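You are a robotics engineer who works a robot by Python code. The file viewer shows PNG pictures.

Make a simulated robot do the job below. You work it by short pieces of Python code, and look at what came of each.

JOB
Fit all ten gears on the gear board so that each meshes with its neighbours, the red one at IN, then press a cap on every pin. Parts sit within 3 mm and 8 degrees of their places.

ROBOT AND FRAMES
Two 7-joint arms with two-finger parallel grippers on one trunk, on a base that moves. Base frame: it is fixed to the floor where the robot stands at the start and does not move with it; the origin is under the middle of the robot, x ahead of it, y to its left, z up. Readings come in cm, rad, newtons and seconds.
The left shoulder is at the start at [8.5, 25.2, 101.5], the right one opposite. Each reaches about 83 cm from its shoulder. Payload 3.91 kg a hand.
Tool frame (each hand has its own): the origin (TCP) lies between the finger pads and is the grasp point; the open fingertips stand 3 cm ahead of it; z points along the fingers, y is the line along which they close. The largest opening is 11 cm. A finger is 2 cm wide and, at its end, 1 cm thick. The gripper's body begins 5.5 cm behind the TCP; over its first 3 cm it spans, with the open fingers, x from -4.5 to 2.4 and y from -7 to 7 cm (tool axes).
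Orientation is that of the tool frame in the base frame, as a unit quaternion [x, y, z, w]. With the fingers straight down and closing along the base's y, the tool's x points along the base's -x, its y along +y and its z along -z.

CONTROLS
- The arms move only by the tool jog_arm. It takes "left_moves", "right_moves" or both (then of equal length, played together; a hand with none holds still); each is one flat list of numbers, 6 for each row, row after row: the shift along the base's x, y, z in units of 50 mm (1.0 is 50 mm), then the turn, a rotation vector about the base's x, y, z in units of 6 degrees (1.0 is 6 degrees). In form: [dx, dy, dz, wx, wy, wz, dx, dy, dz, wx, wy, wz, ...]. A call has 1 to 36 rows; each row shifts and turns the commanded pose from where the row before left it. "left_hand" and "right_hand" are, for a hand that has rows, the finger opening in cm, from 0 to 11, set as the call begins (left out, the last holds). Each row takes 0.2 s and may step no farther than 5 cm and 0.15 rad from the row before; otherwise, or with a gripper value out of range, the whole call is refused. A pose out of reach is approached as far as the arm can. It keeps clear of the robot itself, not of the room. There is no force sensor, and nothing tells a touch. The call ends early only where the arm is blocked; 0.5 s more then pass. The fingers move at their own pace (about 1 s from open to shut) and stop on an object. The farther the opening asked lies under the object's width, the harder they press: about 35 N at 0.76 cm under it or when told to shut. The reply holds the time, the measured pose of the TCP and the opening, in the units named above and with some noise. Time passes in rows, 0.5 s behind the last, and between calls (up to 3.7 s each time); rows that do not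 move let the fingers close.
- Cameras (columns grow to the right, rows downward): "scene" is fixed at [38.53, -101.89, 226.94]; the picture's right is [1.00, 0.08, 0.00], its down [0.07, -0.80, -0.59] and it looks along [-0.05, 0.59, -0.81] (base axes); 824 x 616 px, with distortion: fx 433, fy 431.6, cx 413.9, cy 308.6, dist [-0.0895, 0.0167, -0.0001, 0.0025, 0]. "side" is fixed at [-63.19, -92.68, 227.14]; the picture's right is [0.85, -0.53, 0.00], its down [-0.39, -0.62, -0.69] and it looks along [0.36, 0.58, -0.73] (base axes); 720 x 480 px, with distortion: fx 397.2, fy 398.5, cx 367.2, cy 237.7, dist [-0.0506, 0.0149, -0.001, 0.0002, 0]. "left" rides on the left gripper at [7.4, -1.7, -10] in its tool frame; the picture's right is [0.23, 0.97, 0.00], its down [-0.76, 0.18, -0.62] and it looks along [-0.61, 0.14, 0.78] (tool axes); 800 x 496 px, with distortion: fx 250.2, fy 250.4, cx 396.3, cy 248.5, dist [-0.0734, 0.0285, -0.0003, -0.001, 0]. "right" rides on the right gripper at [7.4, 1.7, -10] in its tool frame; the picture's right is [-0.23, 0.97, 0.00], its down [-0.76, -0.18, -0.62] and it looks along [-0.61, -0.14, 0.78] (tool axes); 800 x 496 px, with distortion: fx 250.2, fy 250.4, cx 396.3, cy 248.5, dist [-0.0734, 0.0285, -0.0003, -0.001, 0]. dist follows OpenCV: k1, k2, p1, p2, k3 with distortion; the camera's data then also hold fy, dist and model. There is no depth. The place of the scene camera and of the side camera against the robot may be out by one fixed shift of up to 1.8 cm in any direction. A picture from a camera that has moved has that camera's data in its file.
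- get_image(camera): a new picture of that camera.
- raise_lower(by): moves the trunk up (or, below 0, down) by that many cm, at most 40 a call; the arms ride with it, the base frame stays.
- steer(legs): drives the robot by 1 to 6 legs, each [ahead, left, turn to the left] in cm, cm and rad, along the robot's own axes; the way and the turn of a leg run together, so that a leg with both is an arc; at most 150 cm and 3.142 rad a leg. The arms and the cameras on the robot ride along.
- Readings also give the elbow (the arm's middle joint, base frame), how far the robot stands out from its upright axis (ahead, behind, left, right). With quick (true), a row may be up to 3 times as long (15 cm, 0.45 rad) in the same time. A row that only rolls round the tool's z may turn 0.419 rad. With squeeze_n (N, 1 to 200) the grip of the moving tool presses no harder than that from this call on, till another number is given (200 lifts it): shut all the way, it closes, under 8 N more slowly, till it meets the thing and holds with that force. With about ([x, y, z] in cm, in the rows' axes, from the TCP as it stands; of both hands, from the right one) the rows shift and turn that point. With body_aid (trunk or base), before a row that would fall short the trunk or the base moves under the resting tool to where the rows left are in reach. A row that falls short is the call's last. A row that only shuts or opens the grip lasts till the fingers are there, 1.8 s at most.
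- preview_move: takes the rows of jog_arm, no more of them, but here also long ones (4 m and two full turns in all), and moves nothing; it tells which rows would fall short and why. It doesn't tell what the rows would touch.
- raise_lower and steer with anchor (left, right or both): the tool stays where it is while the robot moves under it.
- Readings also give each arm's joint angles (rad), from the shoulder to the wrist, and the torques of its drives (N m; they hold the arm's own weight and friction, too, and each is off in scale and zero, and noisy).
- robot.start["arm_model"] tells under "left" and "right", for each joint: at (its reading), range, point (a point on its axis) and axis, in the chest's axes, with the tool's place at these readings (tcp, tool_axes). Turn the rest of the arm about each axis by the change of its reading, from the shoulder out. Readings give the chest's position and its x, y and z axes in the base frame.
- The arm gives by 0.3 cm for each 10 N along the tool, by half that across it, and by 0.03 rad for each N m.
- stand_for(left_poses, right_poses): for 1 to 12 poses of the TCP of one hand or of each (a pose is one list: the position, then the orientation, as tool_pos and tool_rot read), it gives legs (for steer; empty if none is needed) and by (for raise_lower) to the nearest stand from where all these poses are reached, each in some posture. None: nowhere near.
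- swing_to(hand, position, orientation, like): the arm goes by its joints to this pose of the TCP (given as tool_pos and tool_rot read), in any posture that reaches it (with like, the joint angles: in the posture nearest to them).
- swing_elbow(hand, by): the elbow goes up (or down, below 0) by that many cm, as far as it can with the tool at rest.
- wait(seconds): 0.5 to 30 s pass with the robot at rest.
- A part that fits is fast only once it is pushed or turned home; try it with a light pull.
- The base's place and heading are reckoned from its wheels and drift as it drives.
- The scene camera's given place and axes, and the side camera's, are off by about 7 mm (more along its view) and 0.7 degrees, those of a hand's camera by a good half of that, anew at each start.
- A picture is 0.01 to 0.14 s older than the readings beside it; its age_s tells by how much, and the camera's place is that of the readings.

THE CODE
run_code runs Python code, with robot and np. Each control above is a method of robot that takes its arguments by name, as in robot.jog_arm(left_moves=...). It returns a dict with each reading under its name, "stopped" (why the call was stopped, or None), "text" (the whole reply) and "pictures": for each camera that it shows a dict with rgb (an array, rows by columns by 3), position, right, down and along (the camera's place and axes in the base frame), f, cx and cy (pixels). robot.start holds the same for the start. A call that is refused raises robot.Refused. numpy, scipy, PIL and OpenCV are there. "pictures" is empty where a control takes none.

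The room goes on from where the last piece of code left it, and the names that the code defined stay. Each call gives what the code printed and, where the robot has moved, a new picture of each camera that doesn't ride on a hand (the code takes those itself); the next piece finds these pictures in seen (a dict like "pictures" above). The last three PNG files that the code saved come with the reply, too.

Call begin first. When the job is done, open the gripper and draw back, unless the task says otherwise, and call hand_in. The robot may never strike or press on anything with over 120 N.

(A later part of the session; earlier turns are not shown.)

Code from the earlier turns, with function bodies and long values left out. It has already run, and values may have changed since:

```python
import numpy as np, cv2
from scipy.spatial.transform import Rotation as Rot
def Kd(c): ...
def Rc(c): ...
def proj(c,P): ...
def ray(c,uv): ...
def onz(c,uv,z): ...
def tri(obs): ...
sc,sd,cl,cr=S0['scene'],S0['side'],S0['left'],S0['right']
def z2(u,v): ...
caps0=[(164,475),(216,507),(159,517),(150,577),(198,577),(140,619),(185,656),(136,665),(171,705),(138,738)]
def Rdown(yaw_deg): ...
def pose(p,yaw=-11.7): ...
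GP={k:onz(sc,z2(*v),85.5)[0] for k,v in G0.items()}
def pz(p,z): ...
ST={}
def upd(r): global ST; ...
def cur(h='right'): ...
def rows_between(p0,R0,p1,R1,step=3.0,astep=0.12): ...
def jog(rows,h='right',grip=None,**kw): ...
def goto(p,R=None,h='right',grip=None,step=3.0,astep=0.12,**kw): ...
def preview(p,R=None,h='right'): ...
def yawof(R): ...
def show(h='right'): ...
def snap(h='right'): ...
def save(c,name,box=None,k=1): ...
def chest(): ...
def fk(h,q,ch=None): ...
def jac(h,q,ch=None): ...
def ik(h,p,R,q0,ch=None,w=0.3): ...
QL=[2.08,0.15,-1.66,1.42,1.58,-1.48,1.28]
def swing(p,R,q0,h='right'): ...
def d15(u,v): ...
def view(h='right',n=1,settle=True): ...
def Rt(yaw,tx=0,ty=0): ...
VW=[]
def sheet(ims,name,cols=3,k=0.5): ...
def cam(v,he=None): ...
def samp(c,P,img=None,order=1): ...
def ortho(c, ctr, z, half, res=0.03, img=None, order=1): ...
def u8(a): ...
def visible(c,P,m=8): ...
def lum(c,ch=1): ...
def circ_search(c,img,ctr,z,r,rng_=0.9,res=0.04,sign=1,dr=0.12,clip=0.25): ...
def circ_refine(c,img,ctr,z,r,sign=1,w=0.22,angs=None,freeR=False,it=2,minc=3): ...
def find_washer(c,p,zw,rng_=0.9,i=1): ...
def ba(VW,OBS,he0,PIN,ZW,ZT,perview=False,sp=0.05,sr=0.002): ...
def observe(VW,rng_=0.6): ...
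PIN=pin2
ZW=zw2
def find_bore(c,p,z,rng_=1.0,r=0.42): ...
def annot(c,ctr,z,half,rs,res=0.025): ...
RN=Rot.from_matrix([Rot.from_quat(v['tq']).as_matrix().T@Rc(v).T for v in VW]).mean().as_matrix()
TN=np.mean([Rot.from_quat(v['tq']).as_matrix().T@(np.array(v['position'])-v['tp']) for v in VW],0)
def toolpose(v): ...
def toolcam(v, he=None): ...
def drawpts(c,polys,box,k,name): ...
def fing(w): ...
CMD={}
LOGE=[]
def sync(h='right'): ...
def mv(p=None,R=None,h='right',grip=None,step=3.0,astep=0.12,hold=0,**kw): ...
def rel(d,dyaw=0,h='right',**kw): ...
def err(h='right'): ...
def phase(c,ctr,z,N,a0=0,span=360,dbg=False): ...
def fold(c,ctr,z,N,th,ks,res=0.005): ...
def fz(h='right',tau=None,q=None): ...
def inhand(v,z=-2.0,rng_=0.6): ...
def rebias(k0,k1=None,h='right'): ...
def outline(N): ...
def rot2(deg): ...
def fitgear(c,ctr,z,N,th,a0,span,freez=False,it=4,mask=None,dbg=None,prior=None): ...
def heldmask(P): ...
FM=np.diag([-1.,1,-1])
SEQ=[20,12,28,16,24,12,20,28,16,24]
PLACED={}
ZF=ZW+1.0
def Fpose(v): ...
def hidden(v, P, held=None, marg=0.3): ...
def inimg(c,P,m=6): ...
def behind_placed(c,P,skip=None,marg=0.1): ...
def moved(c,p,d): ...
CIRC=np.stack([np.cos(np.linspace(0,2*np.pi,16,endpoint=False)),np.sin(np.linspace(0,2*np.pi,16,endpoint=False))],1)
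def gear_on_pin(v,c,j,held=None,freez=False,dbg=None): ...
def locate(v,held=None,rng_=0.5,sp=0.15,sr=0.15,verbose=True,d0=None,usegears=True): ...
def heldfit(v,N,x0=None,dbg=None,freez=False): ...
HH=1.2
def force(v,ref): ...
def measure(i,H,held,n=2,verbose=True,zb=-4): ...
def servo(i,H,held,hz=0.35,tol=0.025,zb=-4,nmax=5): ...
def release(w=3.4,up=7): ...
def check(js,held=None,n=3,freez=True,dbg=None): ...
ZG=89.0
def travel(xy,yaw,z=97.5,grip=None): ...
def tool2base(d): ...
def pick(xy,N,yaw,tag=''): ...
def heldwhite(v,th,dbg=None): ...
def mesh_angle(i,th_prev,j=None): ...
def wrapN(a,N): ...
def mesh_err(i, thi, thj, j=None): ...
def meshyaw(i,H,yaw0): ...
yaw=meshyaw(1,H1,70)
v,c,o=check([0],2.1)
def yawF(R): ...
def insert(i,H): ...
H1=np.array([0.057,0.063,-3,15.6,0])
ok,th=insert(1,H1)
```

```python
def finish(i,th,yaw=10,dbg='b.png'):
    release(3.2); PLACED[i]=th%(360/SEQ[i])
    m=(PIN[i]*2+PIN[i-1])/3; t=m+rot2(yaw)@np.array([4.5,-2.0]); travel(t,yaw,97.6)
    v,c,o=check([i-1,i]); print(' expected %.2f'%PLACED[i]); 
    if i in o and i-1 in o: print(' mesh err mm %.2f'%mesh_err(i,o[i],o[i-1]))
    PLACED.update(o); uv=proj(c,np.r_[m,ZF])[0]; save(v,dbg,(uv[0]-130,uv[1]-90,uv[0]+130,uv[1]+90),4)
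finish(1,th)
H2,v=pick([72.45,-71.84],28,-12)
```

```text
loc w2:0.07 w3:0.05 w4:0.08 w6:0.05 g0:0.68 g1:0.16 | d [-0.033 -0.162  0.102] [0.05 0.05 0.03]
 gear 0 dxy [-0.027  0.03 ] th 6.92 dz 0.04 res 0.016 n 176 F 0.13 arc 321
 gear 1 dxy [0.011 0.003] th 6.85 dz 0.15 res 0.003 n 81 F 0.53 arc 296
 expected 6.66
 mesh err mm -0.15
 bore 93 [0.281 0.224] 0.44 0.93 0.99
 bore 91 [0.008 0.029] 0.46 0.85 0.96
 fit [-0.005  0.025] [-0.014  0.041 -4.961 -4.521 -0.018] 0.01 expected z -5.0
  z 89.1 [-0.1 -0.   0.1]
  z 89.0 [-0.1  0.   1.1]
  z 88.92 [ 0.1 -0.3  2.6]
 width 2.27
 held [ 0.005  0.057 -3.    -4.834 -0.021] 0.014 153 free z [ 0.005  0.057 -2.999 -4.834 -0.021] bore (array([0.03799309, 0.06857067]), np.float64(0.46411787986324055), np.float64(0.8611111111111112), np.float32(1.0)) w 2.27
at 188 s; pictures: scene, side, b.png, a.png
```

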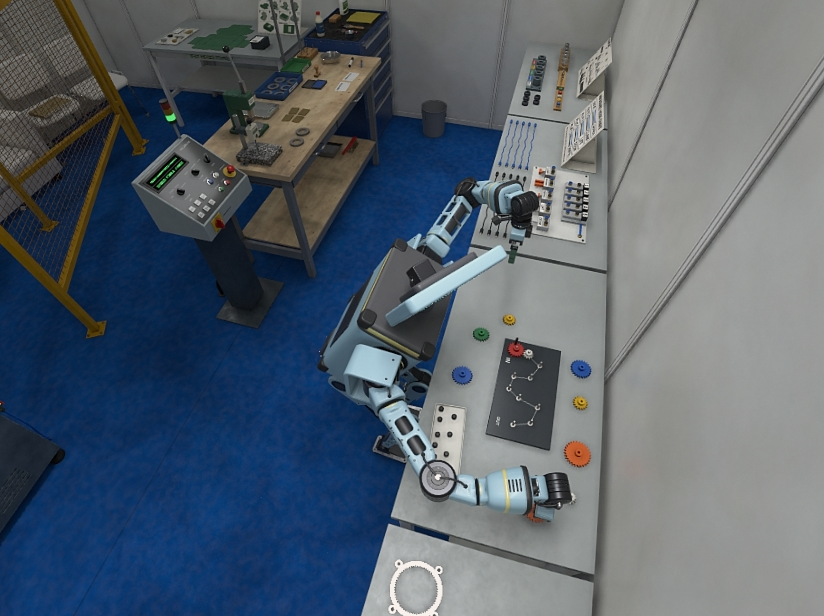

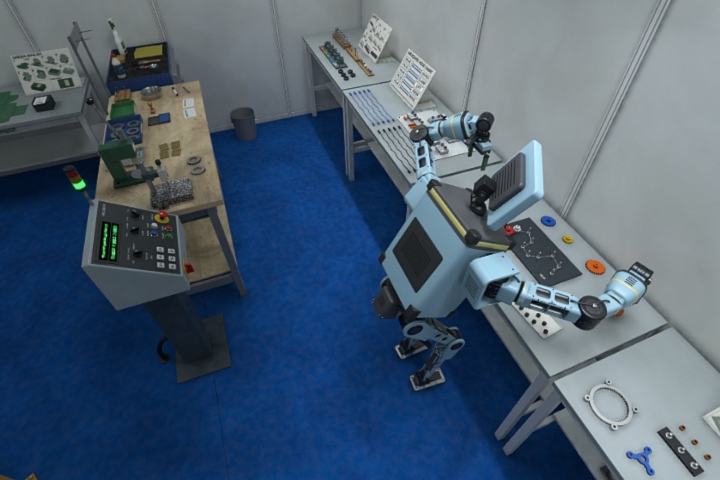

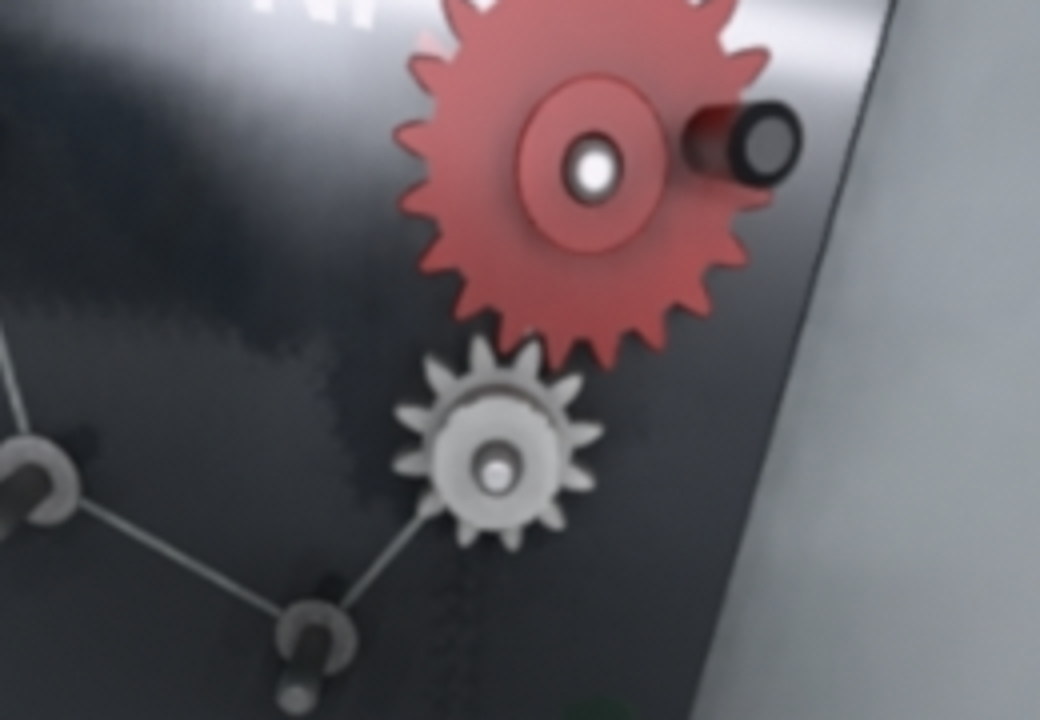

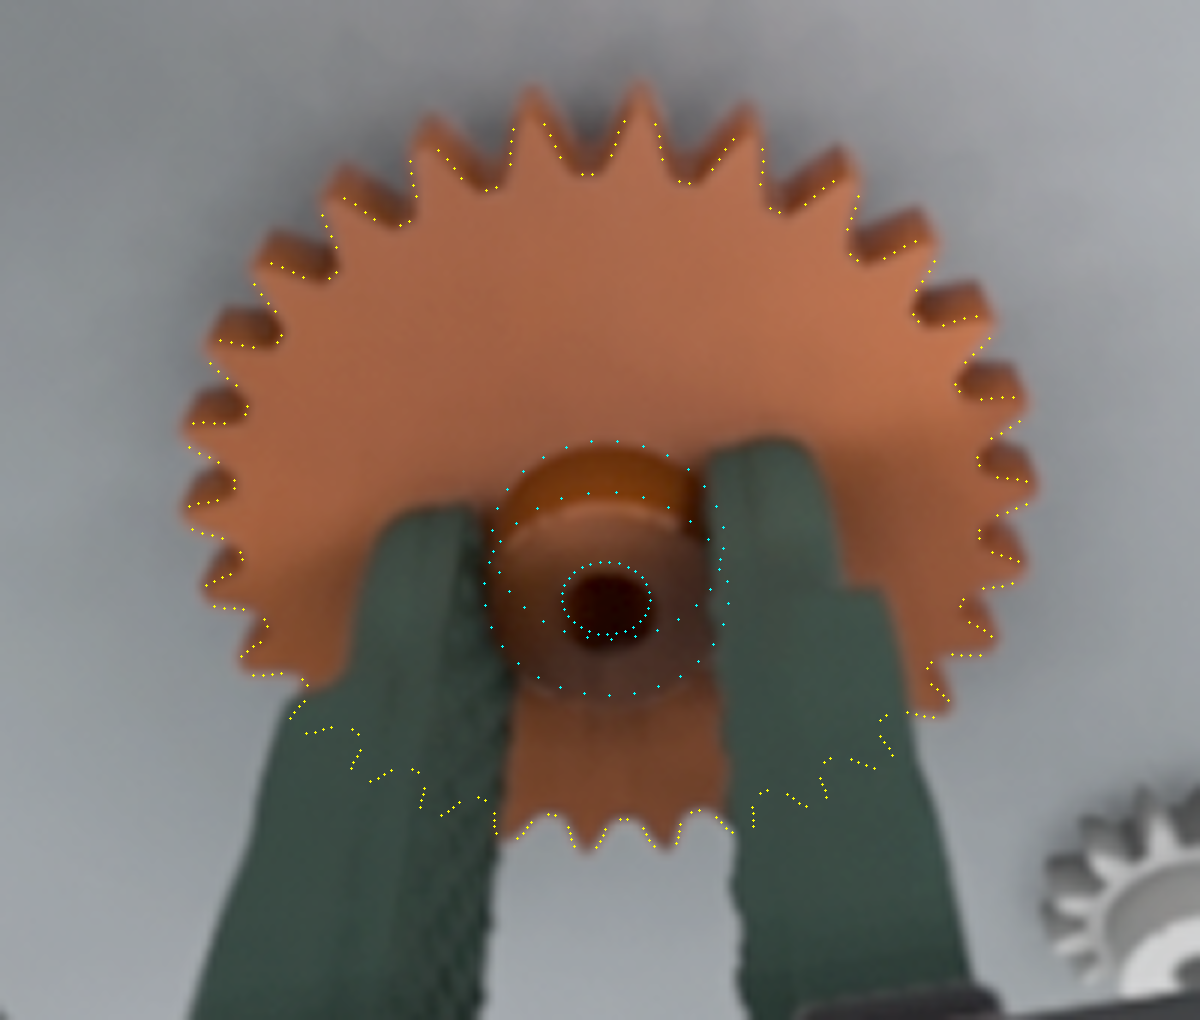

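```python
def fakeview(p,R,w=2.3):
    Rm=R.as_matrix(); v={k:VW[0][k] for k in ['f','fy','cx','cy','dist','rgb']}
    v['position']=np.array(p,float)+Rm@TN; v['right'],v['down'],v['along']=(Rm@RN).T; v['hand']='right'; v['w']=w; return v
def bestyaw(i,held,yaws=range(-90,121,10),z=94.0):
    out=[]
    for y in yaws:
        v=fakeview([*PIN[i],z],Rdown(y)); c=cam(v); L=[];s_=0
        for j in range(10):
            if j==i: continue
            D=np.linalg.norm(PIN[j]-PIN[i])
            if j in PLACED:
                ring=np.c_[PIN[j]+0.15*SEQ[j]*CIRC,np.full(16,ZF)]; f=(inimg(c,ring)&~hidden(v,ring,held)).mean()
                if f>0.75 and D<14: L.append('g%d'%j); s_+=0.4
            else:
                ring=np.c_[PIN[j]+1.0*CIRC,np.full(16,ZW)]
                if D<20 and inimg(c,ring).all() and (hidden(v,ring,held,0.15)|behind_placed(c,ring,j)).sum()<=2: L.append('w%d'%j); s_+=1/(1+(D/12)**2)+0.3
        out.append((round(s_,2),y,L))
    return sorted(out,reverse=True)
def carry_insert(i,H,y0):
    yaw=meshyaw(i,H,y0); travel(PIN[i],yaw,97.5); return insert(i,H)
b=bestyaw(2,4.5); print(b[:5])
ok,th=carry_insert(2,H2,b[0][1])
```

```text
[(np.float64(4.26), 0, ['g1', 'w3', 'w4', 'w5', 'w6', 'w7']), (np.float64(4.26), -10, ['g1', 'w3', 'w4', 'w5', 'w6', 'w7']), (np.float64(4.26), -20, ['g1', 'w3', 'w4', 'w5', 'w6', 'w7']), (np.float64(3.2), -30, ['g1', 'w4', 'w5', 'w6', 'w7']), (np.float64(2.76), 10, ['g1', 'w3', 'w6', 'w7'])]
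 loc w3:0.03 w4:0.09 w5:0.05 w6:0.06 w7:0.08 g0:0.87 g1:0.18 | d [-0.017  0.004 -0.041] [-0.02  0.    0.02]
 loc w3:0.06 w4:0.19 w5:0.04 w6:0.05 w7:0.08 g0:1.17 g1:0.10 | d [-0.061  0.018  0.03 ] [-0.03  0.01  0.06]
 e [-0.003  0.032  0.823] tilt [0.31 0.2 ]
 loc w3:0.08 w4:0.21 w5:0.07 w6:0.08 w7:0.06 g0:1.05 g1:0.10 | d [0.056 0.045 0.064] [0.03 0.03 0.1 ]
 e [0.007 0.023 0.379] tilt [0.34 0.23]
 neighbour now (np.float64(6.87), np.float64(0.003), np.int64(75), np.float64(270.0)) stored 6.85 mesh err mm 0.17
   -0.05 7 [ 0.035 -0.066 -0.047] [-0.1 -0.   0.2]
   -0.25 7 [ 0.022 -0.04  -0.23 ] [-0.5  0.6  1.2]
   -0.55 7 [-0.    -0.023 -0.538] [-0.7  0.4  0.3]
   -1.2 7 [ 0.007 -0.005 -1.237] [-0.5  0.1  0.1]
   -1.85 7 [ 0.003 -0.002 -1.845] [-2.4 -0.8  0.8]
   -2.1 7 [ 0.004 -0.004 -2.071] [-2.6 -0.7  1.2]
   -2.35 7 [ 0.003 -0.007 -2.266] [-2.7 -0.8  1.1]
   -2.8 8 [ 0.002 -0.007 -2.819] [-0.3 -0.1 -0.1]
   -2.95 8 [ 0.001 -0.007 -2.935] [-0.1 -0.1  0.2]
   -3.05 8 [-0.001 -0.007 -2.987] [-2.2 -0.7  1.8]
   -3.13 8 [ 0.001 -0.006 -2.985] [-2.3 -0.8  2.8]
   -3.21 8 [ 0.004 -0.008 -3.004] [-0.4 -0.4  4.8]
seated
at 207 s; pictures: scene, side, a.png
```

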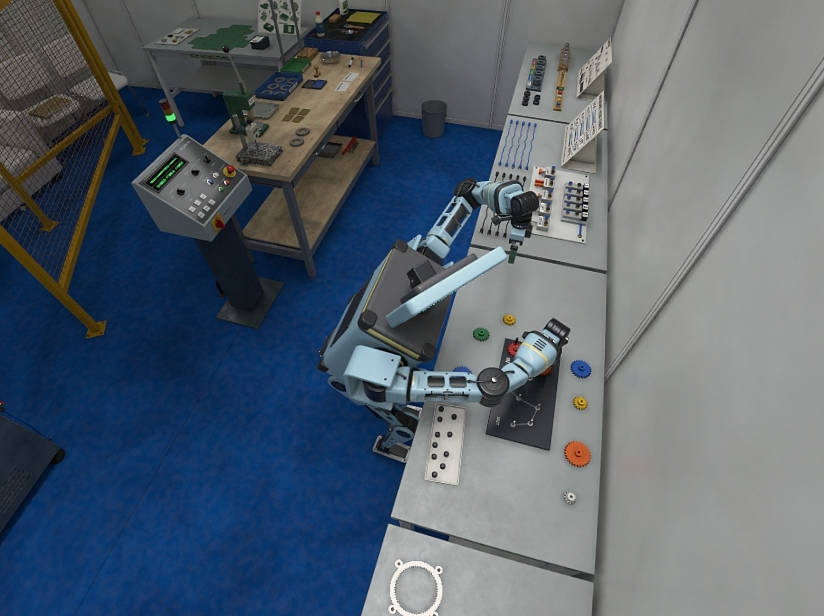

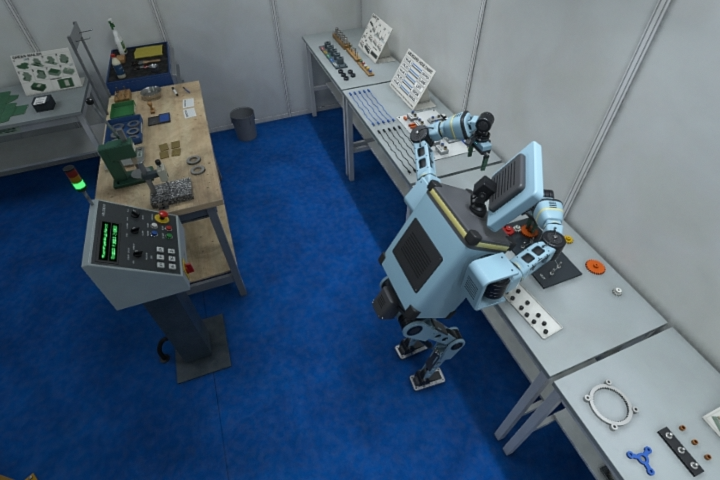

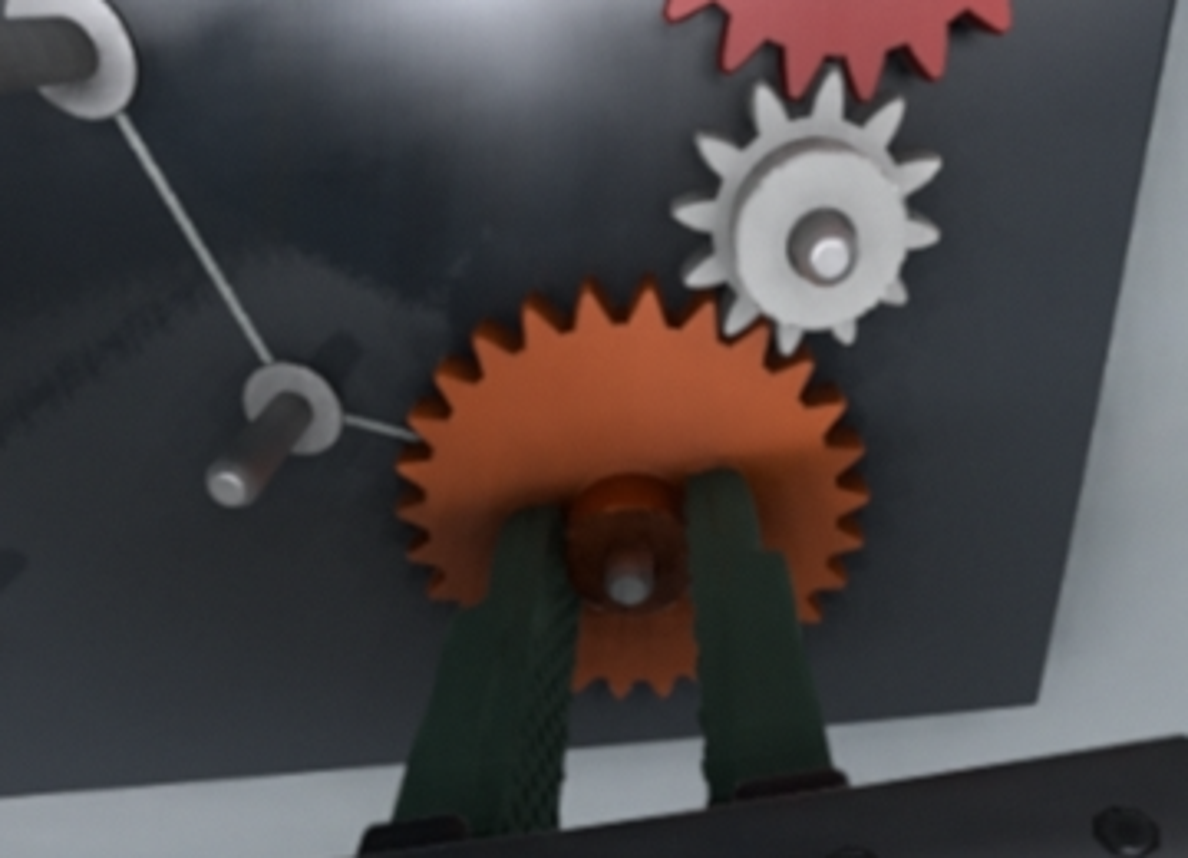

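```python
finish(2,th)
off=np.array([-0.55,0.4])
for k in ['yel1','blue1','green','wh2','or1','yel2','blue2']:
    p=np.r_[GP[k][:2]+off,89]
    q,e,mg=ik('right',p,Rdown(-12 if k!='yel1' else 30),np.array(QL)); print(k,p.round(1),q.round(2),round(e,2))
print(preview(np.r_[GP['yel1'][:2]+off,97],Rdown(30)))
```

```text
Traceback (most recent call last):
  File "code40", line 2, in <module>
    finish(2,th)
    ~~~~~~^^^^^^
  File "code38", line 4, in finish
    m=(PIN[i]*2+PIN[i-1])/3; t=m+rot2(yaw)@np.array([4.5,-2.0]); travel(t,yaw,97.6)
                                                                 ~~~~~~^^^^^^^^^^^^
  File "code35", line 7, in travel
    if 'every row' not in t: raise RuntimeError(t)
                             ^^^^^^^^^^^^^^^^^^^^^
RuntimeError: right hand would fall short: row 2 (row 2: the arm would meet the robot's body; short by 1.2 cm and 0.087 rad; no clear posture reaches the last pose from here; it does with the base 10.0 cm ahead and 0.0 to the left; it does with the tool turned by [0.209, -0.157, 0.0] rad about the base axes; with body_aid the robot looks for a place from which the rows are in reach)
at 210 s; pictures: scene, side
```

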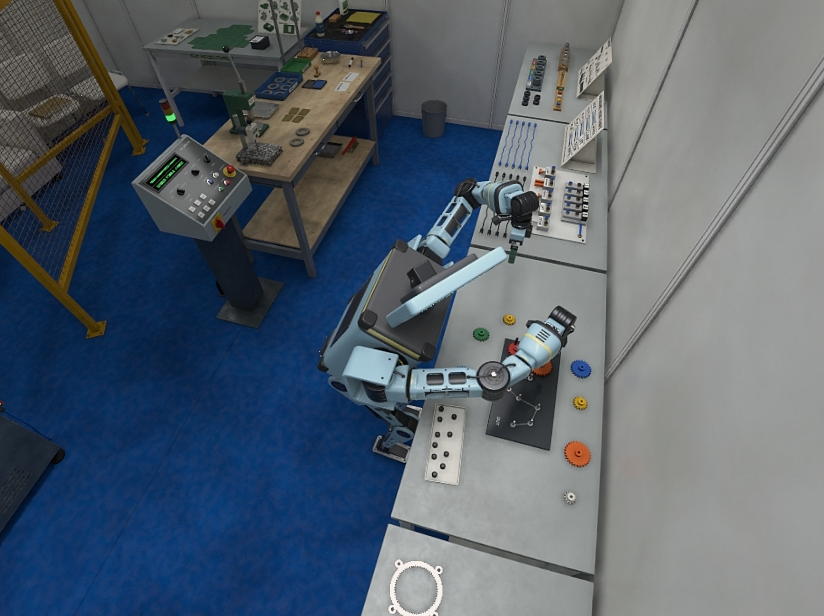

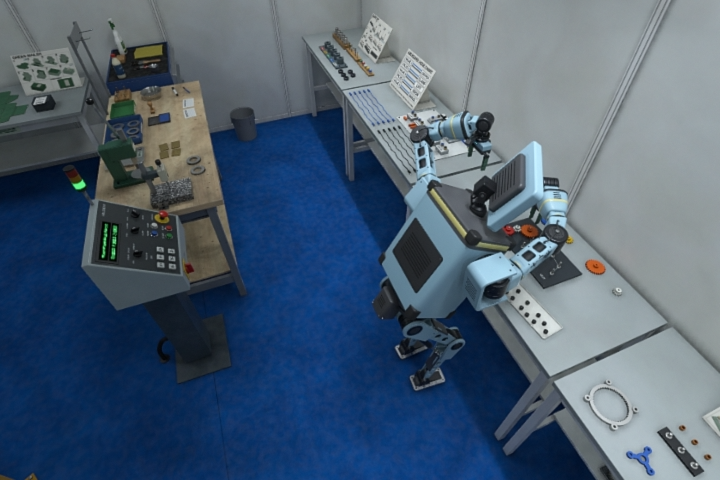

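```python
GP={k:np.r_[v_[:2]+[-0.55,0.4]] for k,v_ in GP.items()}
CAPS=np.array([onz(sc,z2(*v_),86)[0][:2] for v_ in caps0])+[-0.55,0.4]
def drive(legs):
    b0=np.array(ST['robot x, y, heading']); p0,R0=CMD['right']
    upd(robot.steer(legs=legs)); upd(robot.wait(seconds=0.5)); b1=np.array(ST['robot x, y, heading']); print('base',b1)
    dh=np.degrees(b1[2]-b0[2]); p=np.r_[b1[:2]+rot2(dh)@(p0[:2]-b0[:2]),p0[2]]
    CMD['right']=(p,Rot.from_euler('z',dh,degrees=True)*R0); print('cmd err',err())
    if np.abs(err()[:3]).max()>0.4: sync()
def apply_shift(dxy,dyaw,about):
    global PIN,CAPS
    f=lambda P:(P-about)@rot2(dyaw).T+about+dxy
    PIN=f(PIN); CAPS=f(CAPS)
    for k in GP: GP[k]=f(GP[k])
    for j in PLACED: PLACED[j]+=dyaw
def relocate(poses,first=1.2):
    about=PIN.mean(0); D=[]
    for n_,(xy,yaw) in enumerate(poses):
        travel(xy,yaw,98); v=view(n=2)
        c,p,R,d,k=locate(v,None,first if n_==0 else 0.5,sp=1.0,sr=0.5)
        p0,_=Fpose(v); dxy=d[:2]+rot2(np.degrees(d[5]))@(about-p0[:2])-(about-p0[:2])
        if n_==0: apply_shift(-dxy,-np.degrees(d[5]),about); print(' first',-dxy.round(2),-np.degrees(d[5]).round(2))
        else: D.append(np.r_[dxy,np.degrees(d[5])])
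    D=np.mean(D,0); apply_shift(-D[:2],-D[2],about); print(' then',-D.round(2))
    return v
drive([[0,14,0]])
k0=len(LOGE)
v=relocate([([74,-27],-12),([76,-22],-12),([72,-24],20),([73,-33],-12),([79,-21],10)]); rebias(k0)
v,c,o=check([1,2]); print(PLACED,mesh_err(2,o[2],o[1])); PLACED.update(o)
save(v,'a.png',k=1.5)
```

```text
base [23.82  -5.22  -0.199]
cmd err [-0.8    0.519 -0.072 -0.217  0.24   0.205]
 loc w3:0.06 w4:0.05 w5:0.04 w6:0.05 w7:0.02 g2:0.31 | d [-0.028 -0.15   0.006] [ 0.05 -0.13  0.09]
 first [0.02 0.16] -0.09
 loc w3:0.06 w4:0.08 w5:0.01 w6:0.03 g0:0.41 g1:0.09 g2:0.23 | d [ 0.166  0.092 -0.02 ] [-0.15  0.03 -0.12]
 loc w3:0.06 w4:0.05 w5:0.04 w6:0.04 w7:0.05 w9:0.03 g0:0.17 g2:0.28 | d [0.019 0.052 0.006] [0.05 0.08 0.  ]
 loc w3:0.08 w4:0.03 w5:0.14 w6:0.09 w8:0.03 w9:0.04 g2:0.40 | d [ 0.083  0.043 -0.004] [ 0.09 -0.18 -0.02]
 loc w3:0.07 w6:0.08 w7:0.07 g0:0.28 g1:0.20 g2:0.45 | d [-0.019  0.069 -0.028] [-0.13  0.07 -0.09]
 then [-0.05 -0.07  0.06]
rebias [-0.055  0.055 -0.013 -0.014  0.086  0.037]
 loc w3:0.05 w6:0.10 w7:0.10 g0:0.48 g1:0.15 g2:0.47 | d [-0.099 -0.035 -0.009] [-0.04  0.08 -0.05]
 gear 1 dxy [ 0.009 -0.002] th 6.89 dz 0.07 res 0.003 n 67 F 0.53 arc 229
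 gear 2 dxy [ 0.036 -0.015] th 2.80 dz 0.15 res 0.017 n 264 F 0.54 arc 331
{0: np.float64(6.881267481338083), 1: np.float64(6.817777076574162), 2: np.float64(2.3011673615755512)} 0.5557715810109185
at 222 s; pictures: scene, side, a.png
```

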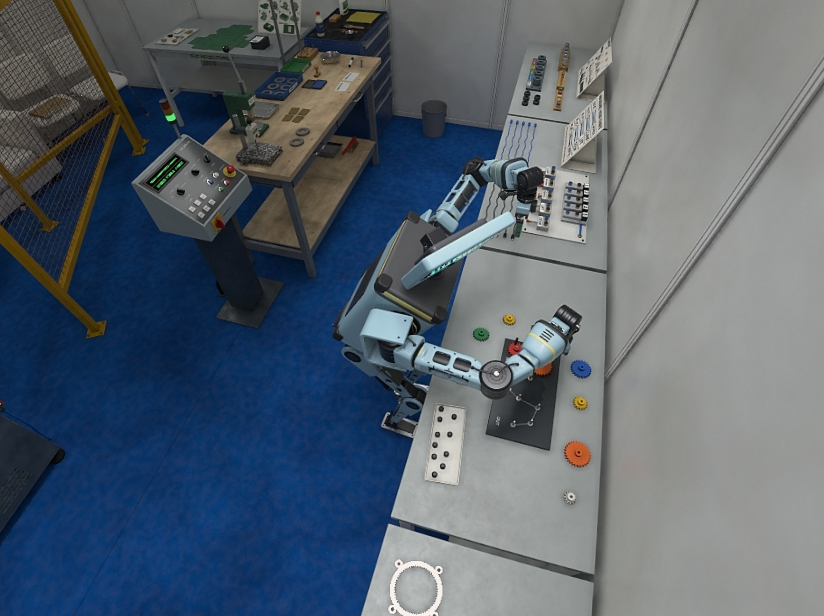

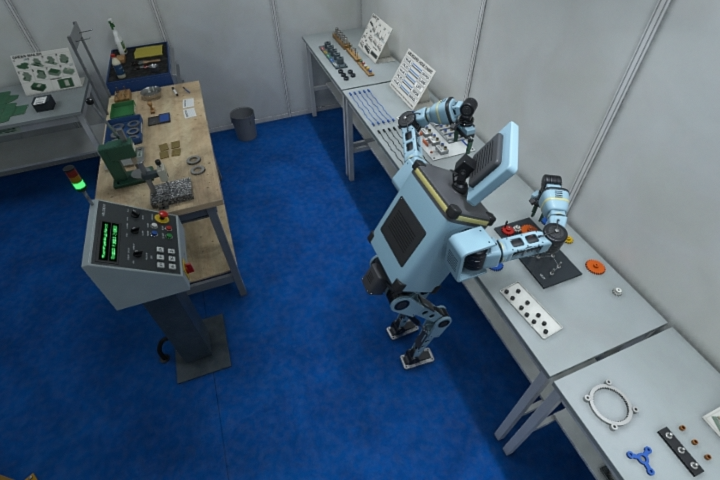

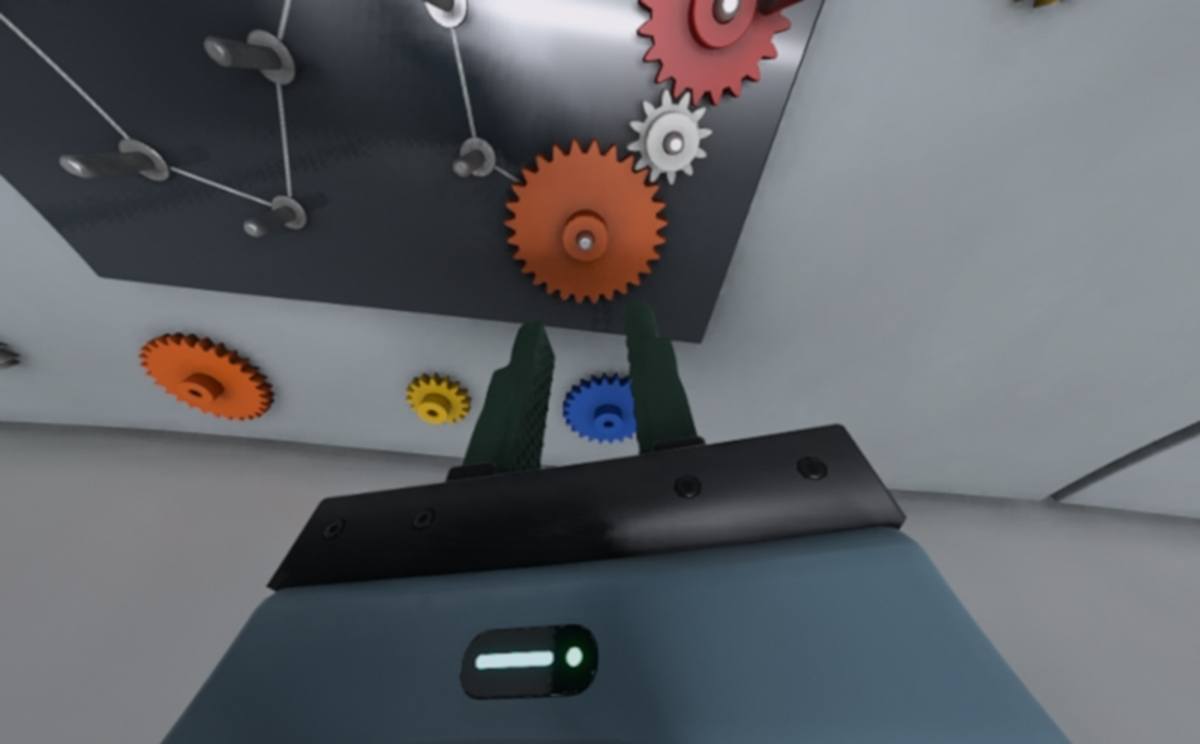

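```python
H3,v=pick(GP['yel1'],16,10)
import shutil; shutil.copy('a.png','b.png')
b=bestyaw(3,2.7); print(b[:4])
assert abs(H3[0])<0.25 and abs(H3[1]-0.06)<0.06
ok,th=carry_insert(3,H3,b[0][1])
```

```text
bore 93 [-0.587  0.719] 0.42 0.74 0.68
 bore 91 [0.164 0.116] 0.49 0.86 0.55
Traceback (most recent call last):
  File "code42", line 2, in <module>
    H3,v=pick(GP['yel1'],16,10)
         ~~~~^^^^^^^^^^^^^^^^^^
  File "code35", line 16, in pick
    if s_<0.6 or fr<0.5: save(v,'a.png',k=1.5); raise RuntimeError('bore not found')
                                                ^^^^^^^^^^^^^^^^^^^^^^^^^^^^^^^^^^^^
RuntimeError: bore not found
at 227 s; pictures: scene, side, a.png
```

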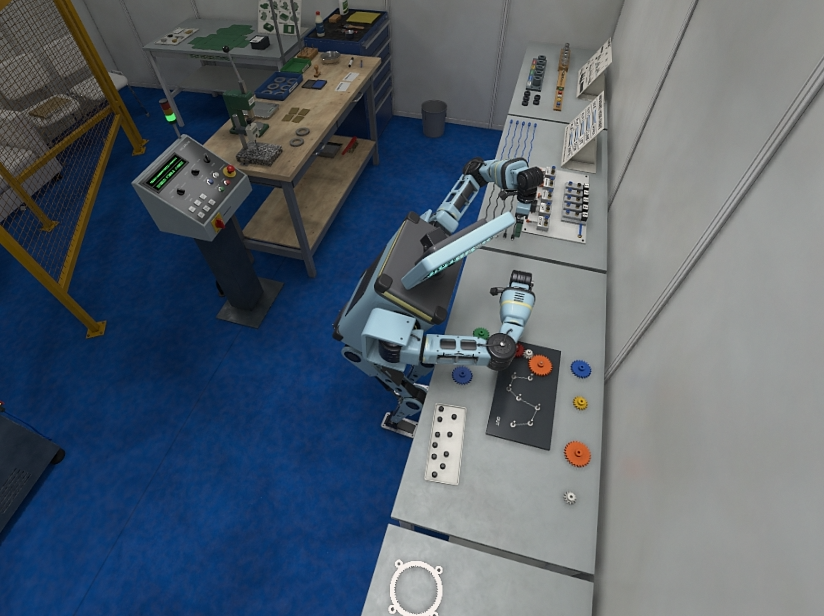

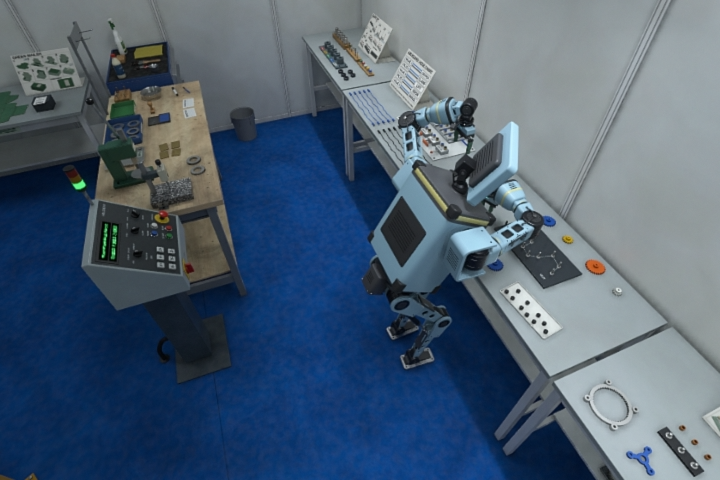

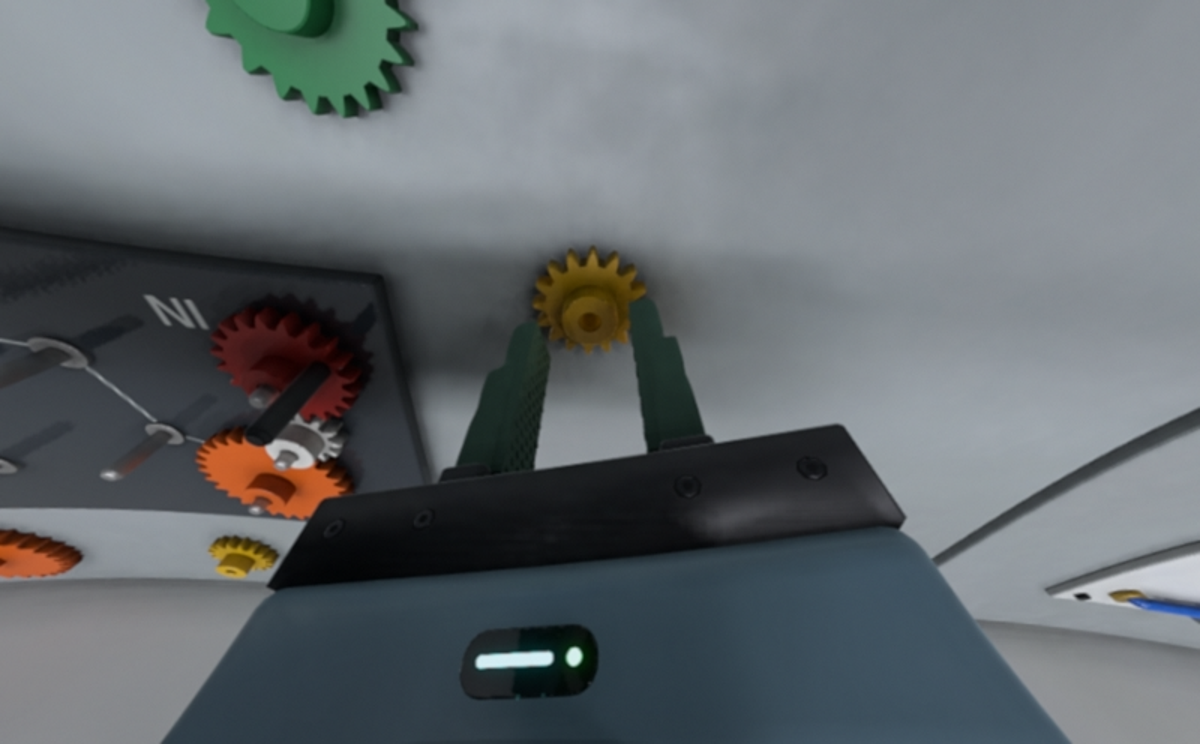

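```python
def pick(xy,N,yaw,resume=False):
    if not resume:
        travel(xy,yaw,grip=3.6)
        p=CMD['right'][0]; mv([p[0],p[1],93],step=2); v=view(n=2)
        q,rr,fr,s_=find_bore(toolcam(v),[0,0],ZG-3+HH-93,1.5); print(' bore',q.round(3),round(rr,2),round(fr,2),round(float(s_),2))
        if s_<0.4 or fr<0.5: save(v,'a.png',k=1.5); raise RuntimeError('bore not found')
        rel(tool2base([q[0],q[1]-0.06,0])*[1,1,0]); p=CMD['right'][0]; mv([p[0],p[1],91],step=2)
    zf=ZG-3-91
    for it in range(3):
        v=view(n=2); tc=toolcam(v)
        q,rr,fr,s_=find_bore(tc,[0,0],zf+HH,0.5); th,st=phase(tc,q,zf,N,180,130)
        g=fitgear(tc,q,zf,N,th,180,170); gz=fitgear(tc,q,zf,N,th,180,170,True); print(' bore',q.round(3),'fit',g[0].round(3),round(g[1],3),'dz %.2f'%(gz[0][2]-zf))
        if g[1]>0.025 or np.linalg.norm(g[0][:2]-q)>0.2: save(v,'a.png',k=1.5); raise RuntimeError('poor fit')
        if np.linalg.norm(g[0][:2]-[0,0.06])<0.07 or it==2: break
        rel(tool2base([g[0][0],g[0][1]-0.06,0])*[1,1,0])
    p=CMD['right'][0]; mv([p[0],p[1],ZG+0.4],step=1,grip=3.1); ref=view()
    for z in [ZG+0.15,ZG+0.03,ZG-0.07,ZG-0.16,ZG-0.24,ZG-0.32,ZG-0.4]:
        mv([p[0],p[1],z]); v=view(); F=force(v,ref); print('  z',round(z,2),F.round(1),end=';')
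        if F[2]>2.0: break
    rel([0,0,max(0,F[2]*0.03-0.02)])
    mv(grip=0,hold=4); print('\n width',ST['right_grip_width'])
    rel([0,0,3],step=1); v=view(n=4); bo=inhand(v,-3+HH,0.3)
    if N==12:
        H=heldwhite(v,g[0][3],'a.png'); print(' held',H); H=H[0]
    else:
        H=heldfit(v,N,[0,0.06,-3,g[0][3]],dbg='a.png'); Hz=heldfit(v,N,H[0],freez=True)
        print(' held',H[0].round(3),round(H[1],3),H[2],'free z',Hz[0].round(3),'bore',bo[0].round(3),'w',v['w'])
    shutil.copy('a.png','h.png')
    return H[0],v
import shutil
H3,v=pick(None,16,10,resume=True)
b=bestyaw(3,2.7); print(b[:4])
```

```text
bore [0.153 0.122] fit [ 0.12   0.143 -5.     6.139 -0.004] 0.012 dz 0.16
 bore [0.055 0.045] fit [ 0.01   0.052 -5.     6.325 -0.007] 0.01 dz 0.13
  z 89.15 [ 0.  -0.1 -0.1];  z 89.03 [ 0.1 -0.1 -0.1];  z 88.93 [ 0.2 -0.1  2.3];
 width 2.25
 held [-0.013  0.097 -3.     7.577 -0.02 ] 0.011 54 free z [-0.025  0.101 -2.977  7.587 -0.021] bore [0.141 0.044] w 2.25
[(np.float64(5.74), 10, ['g0', 'g1', 'w4', 'w5', 'w6', 'w7', 'w8', 'w9']), (np.float64(5.74), 0, ['g0', 'g1', 'w4', 'w5', 'w6', 'w7', 'w8', 'w9']), (np.float64(5.34), -10, ['g1', 'w4', 'w5', 'w6', 'w7', 'w8', 'w9']), (np.float64(5.34), -20, ['g1', 'w4', 'w5', 'w6', 'w7', 'w8', 'w9'])]
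at 236 s; pictures: scene, side, a.png, h.png
```

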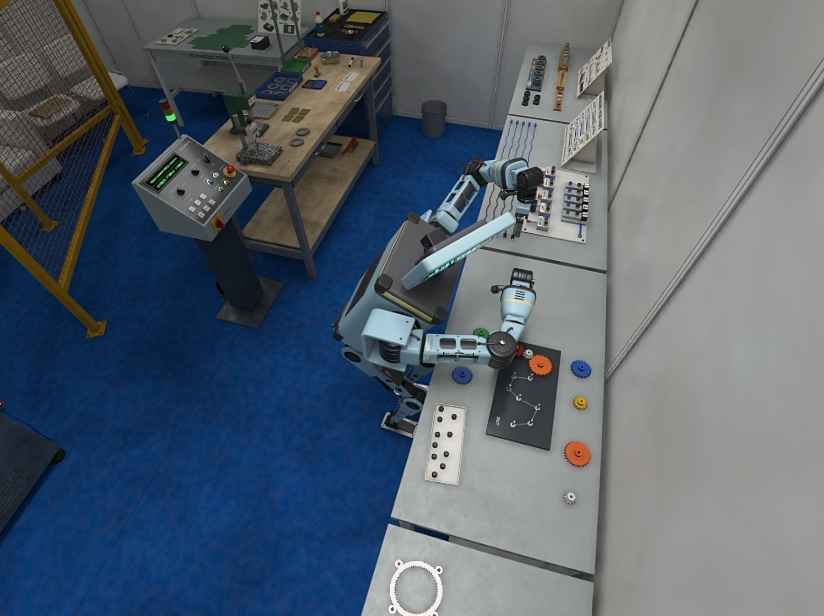

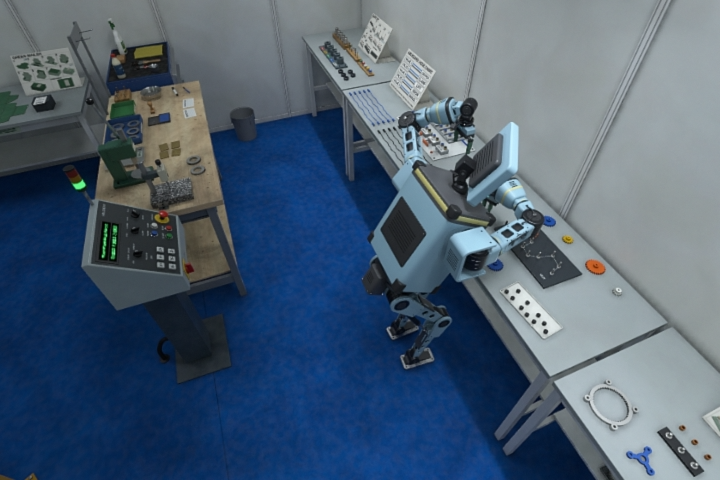

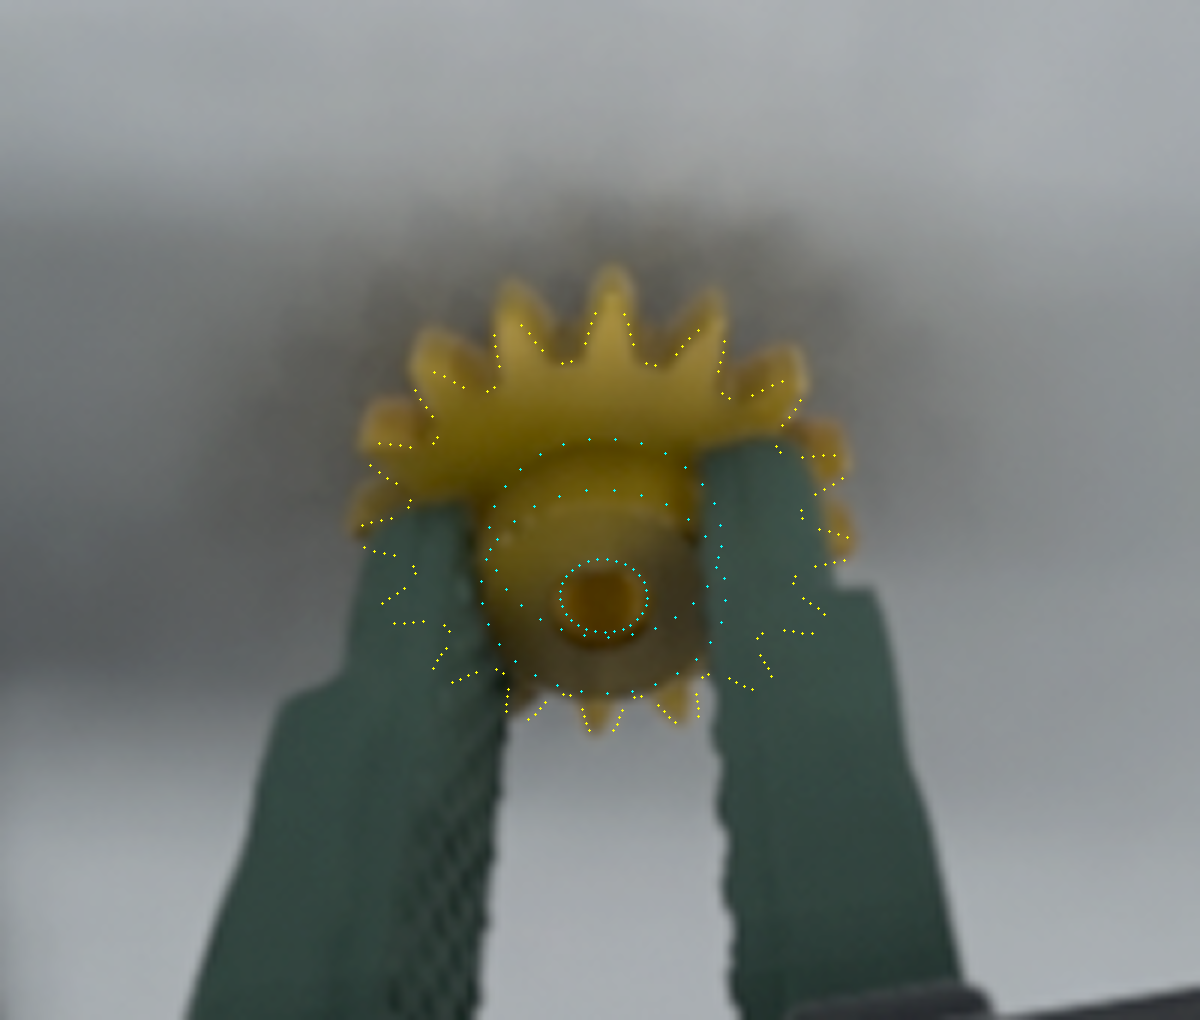

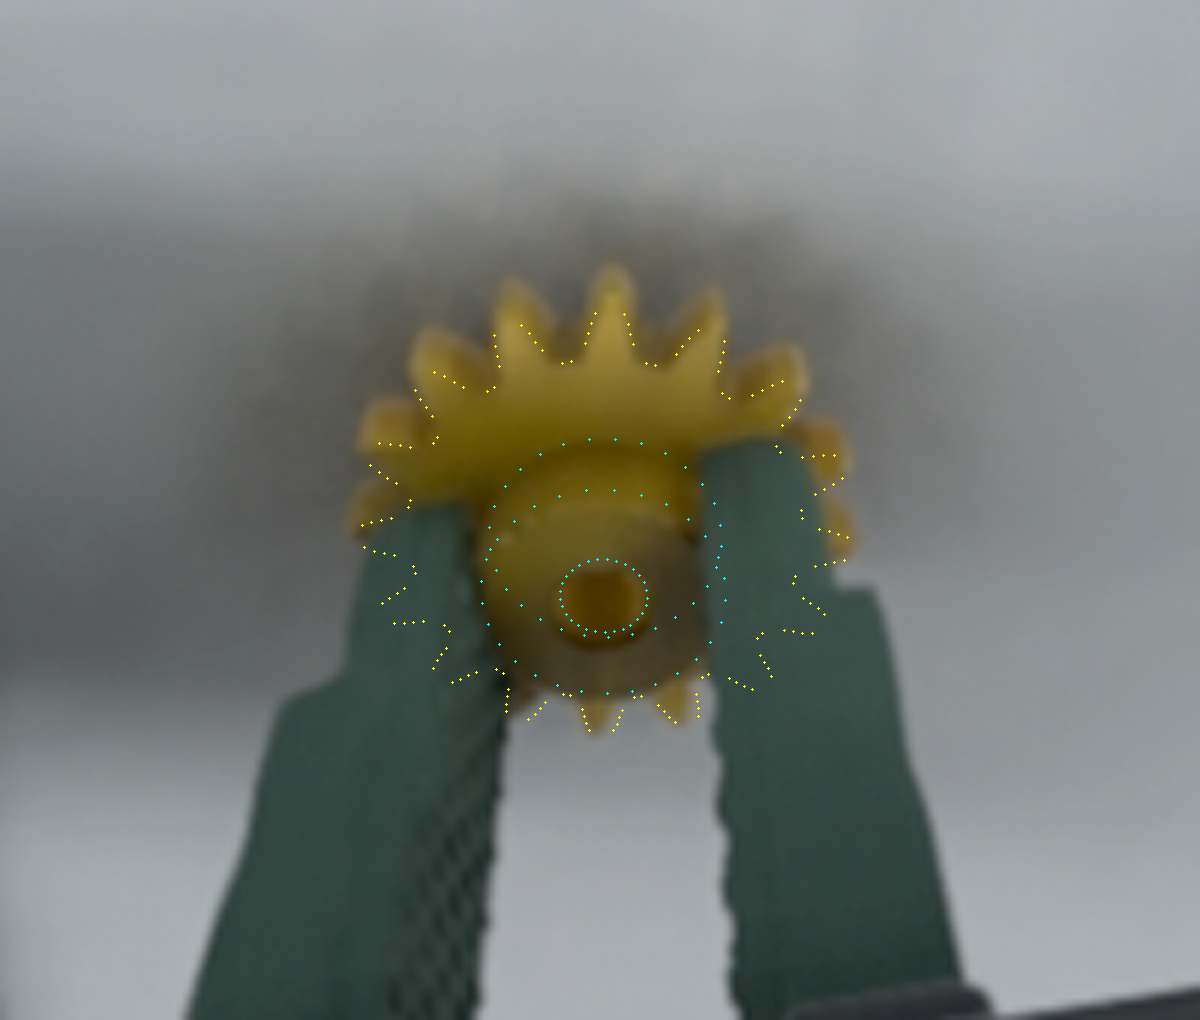

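```python
def heldfit(v,N,x0,dbg=None,freez=False):
    return fitgear(toolcam(v),np.array([x0[0],0.058]),-3,N,x0[3],180,200,freez,mask=heldmask,dbg=dbg,prior=np.array([0,1.5]))
H3=heldfit(v,16,H3)[0]; print(H3)
import inspect
shutil.copy=lambda a,b:None
ok,th=carry_insert(3,H3,0)
if ok: finish(3,th)
```

```text
[-0.02239599  0.05846995 -3.          6.62586406 -0.01857301]
 loc w4:0.07 w5:0.01 w6:0.06 w7:0.03 g0:0.46 g2:0.13 | d [0.108 0.143 0.074] [-0.01 -0.03  0.02]
 loc w4:0.05 w5:0.03 w6:0.09 w7:0.09 w8:0.03 w9:0.02 g2:0.28 | d [-0.047 -0.038 -0.013] [-0.01 -0.05 -0.  ]
 e [-0.043  0.079  0.988] tilt [-0.02  0.06]
 loc w4:0.04 w5:0.03 w6:0.05 w7:0.02 w8:0.03 w9:0.07 | d [ 0.038 -0.052 -0.03 ] [ 0.03 -0.07 -0.02]
 e [0.037 0.024 0.429] tilt [0.07 0.03]
 loc w4:0.03 w5:0.03 w6:0.05 w7:0.00 w8:0.06 w9:0.07 | d [ 0.072 -0.051 -0.034] [0.06 0.   0.09]
 e [0.032 0.024 0.312] tilt [0.02 0.05]
 loc w4:0.05 w5:0.04 w6:0.03 w7:0.03 w8:0.07 w9:0.08 | d [-0.056 -0.011  0.03 ] [ 0.03 -0.01  0.03]
 e [-0.055  0.018  0.318] tilt [-0.03  0.04]
 loc w4:0.03 w5:0.02 w6:0.09 w7:0.07 w8:0.03 w9:0.07 g2:0.32 | d [-0.044 -0.043 -0.061] [ 0.09 -0.06 -0.03]
 e [ 0.036 -0.084  0.398] tilt [-0.05  0.07]
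Traceback (most recent call last):
  File "code44", line 7, in <module>
    ok,th=carry_insert(3,H3,0)
          ~~~~~~~~~~~~^^^^^^^^
  File "code39", line 21, in carry_insert
    yaw=meshyaw(i,H,y0); travel(PIN[i],yaw,97.5); return insert(i,H)
                                                         ~~~~~~^^^^^
  File "code37", line 8, in insert
    if np.linalg.norm(e[:2])>0.06: raise RuntimeError('not centred')
                                   ^^^^^^^^^^^^^^^^^^^^^^^^^^^^^^^^^
RuntimeError: not centred
at 245 s; pictures: scene, side
```

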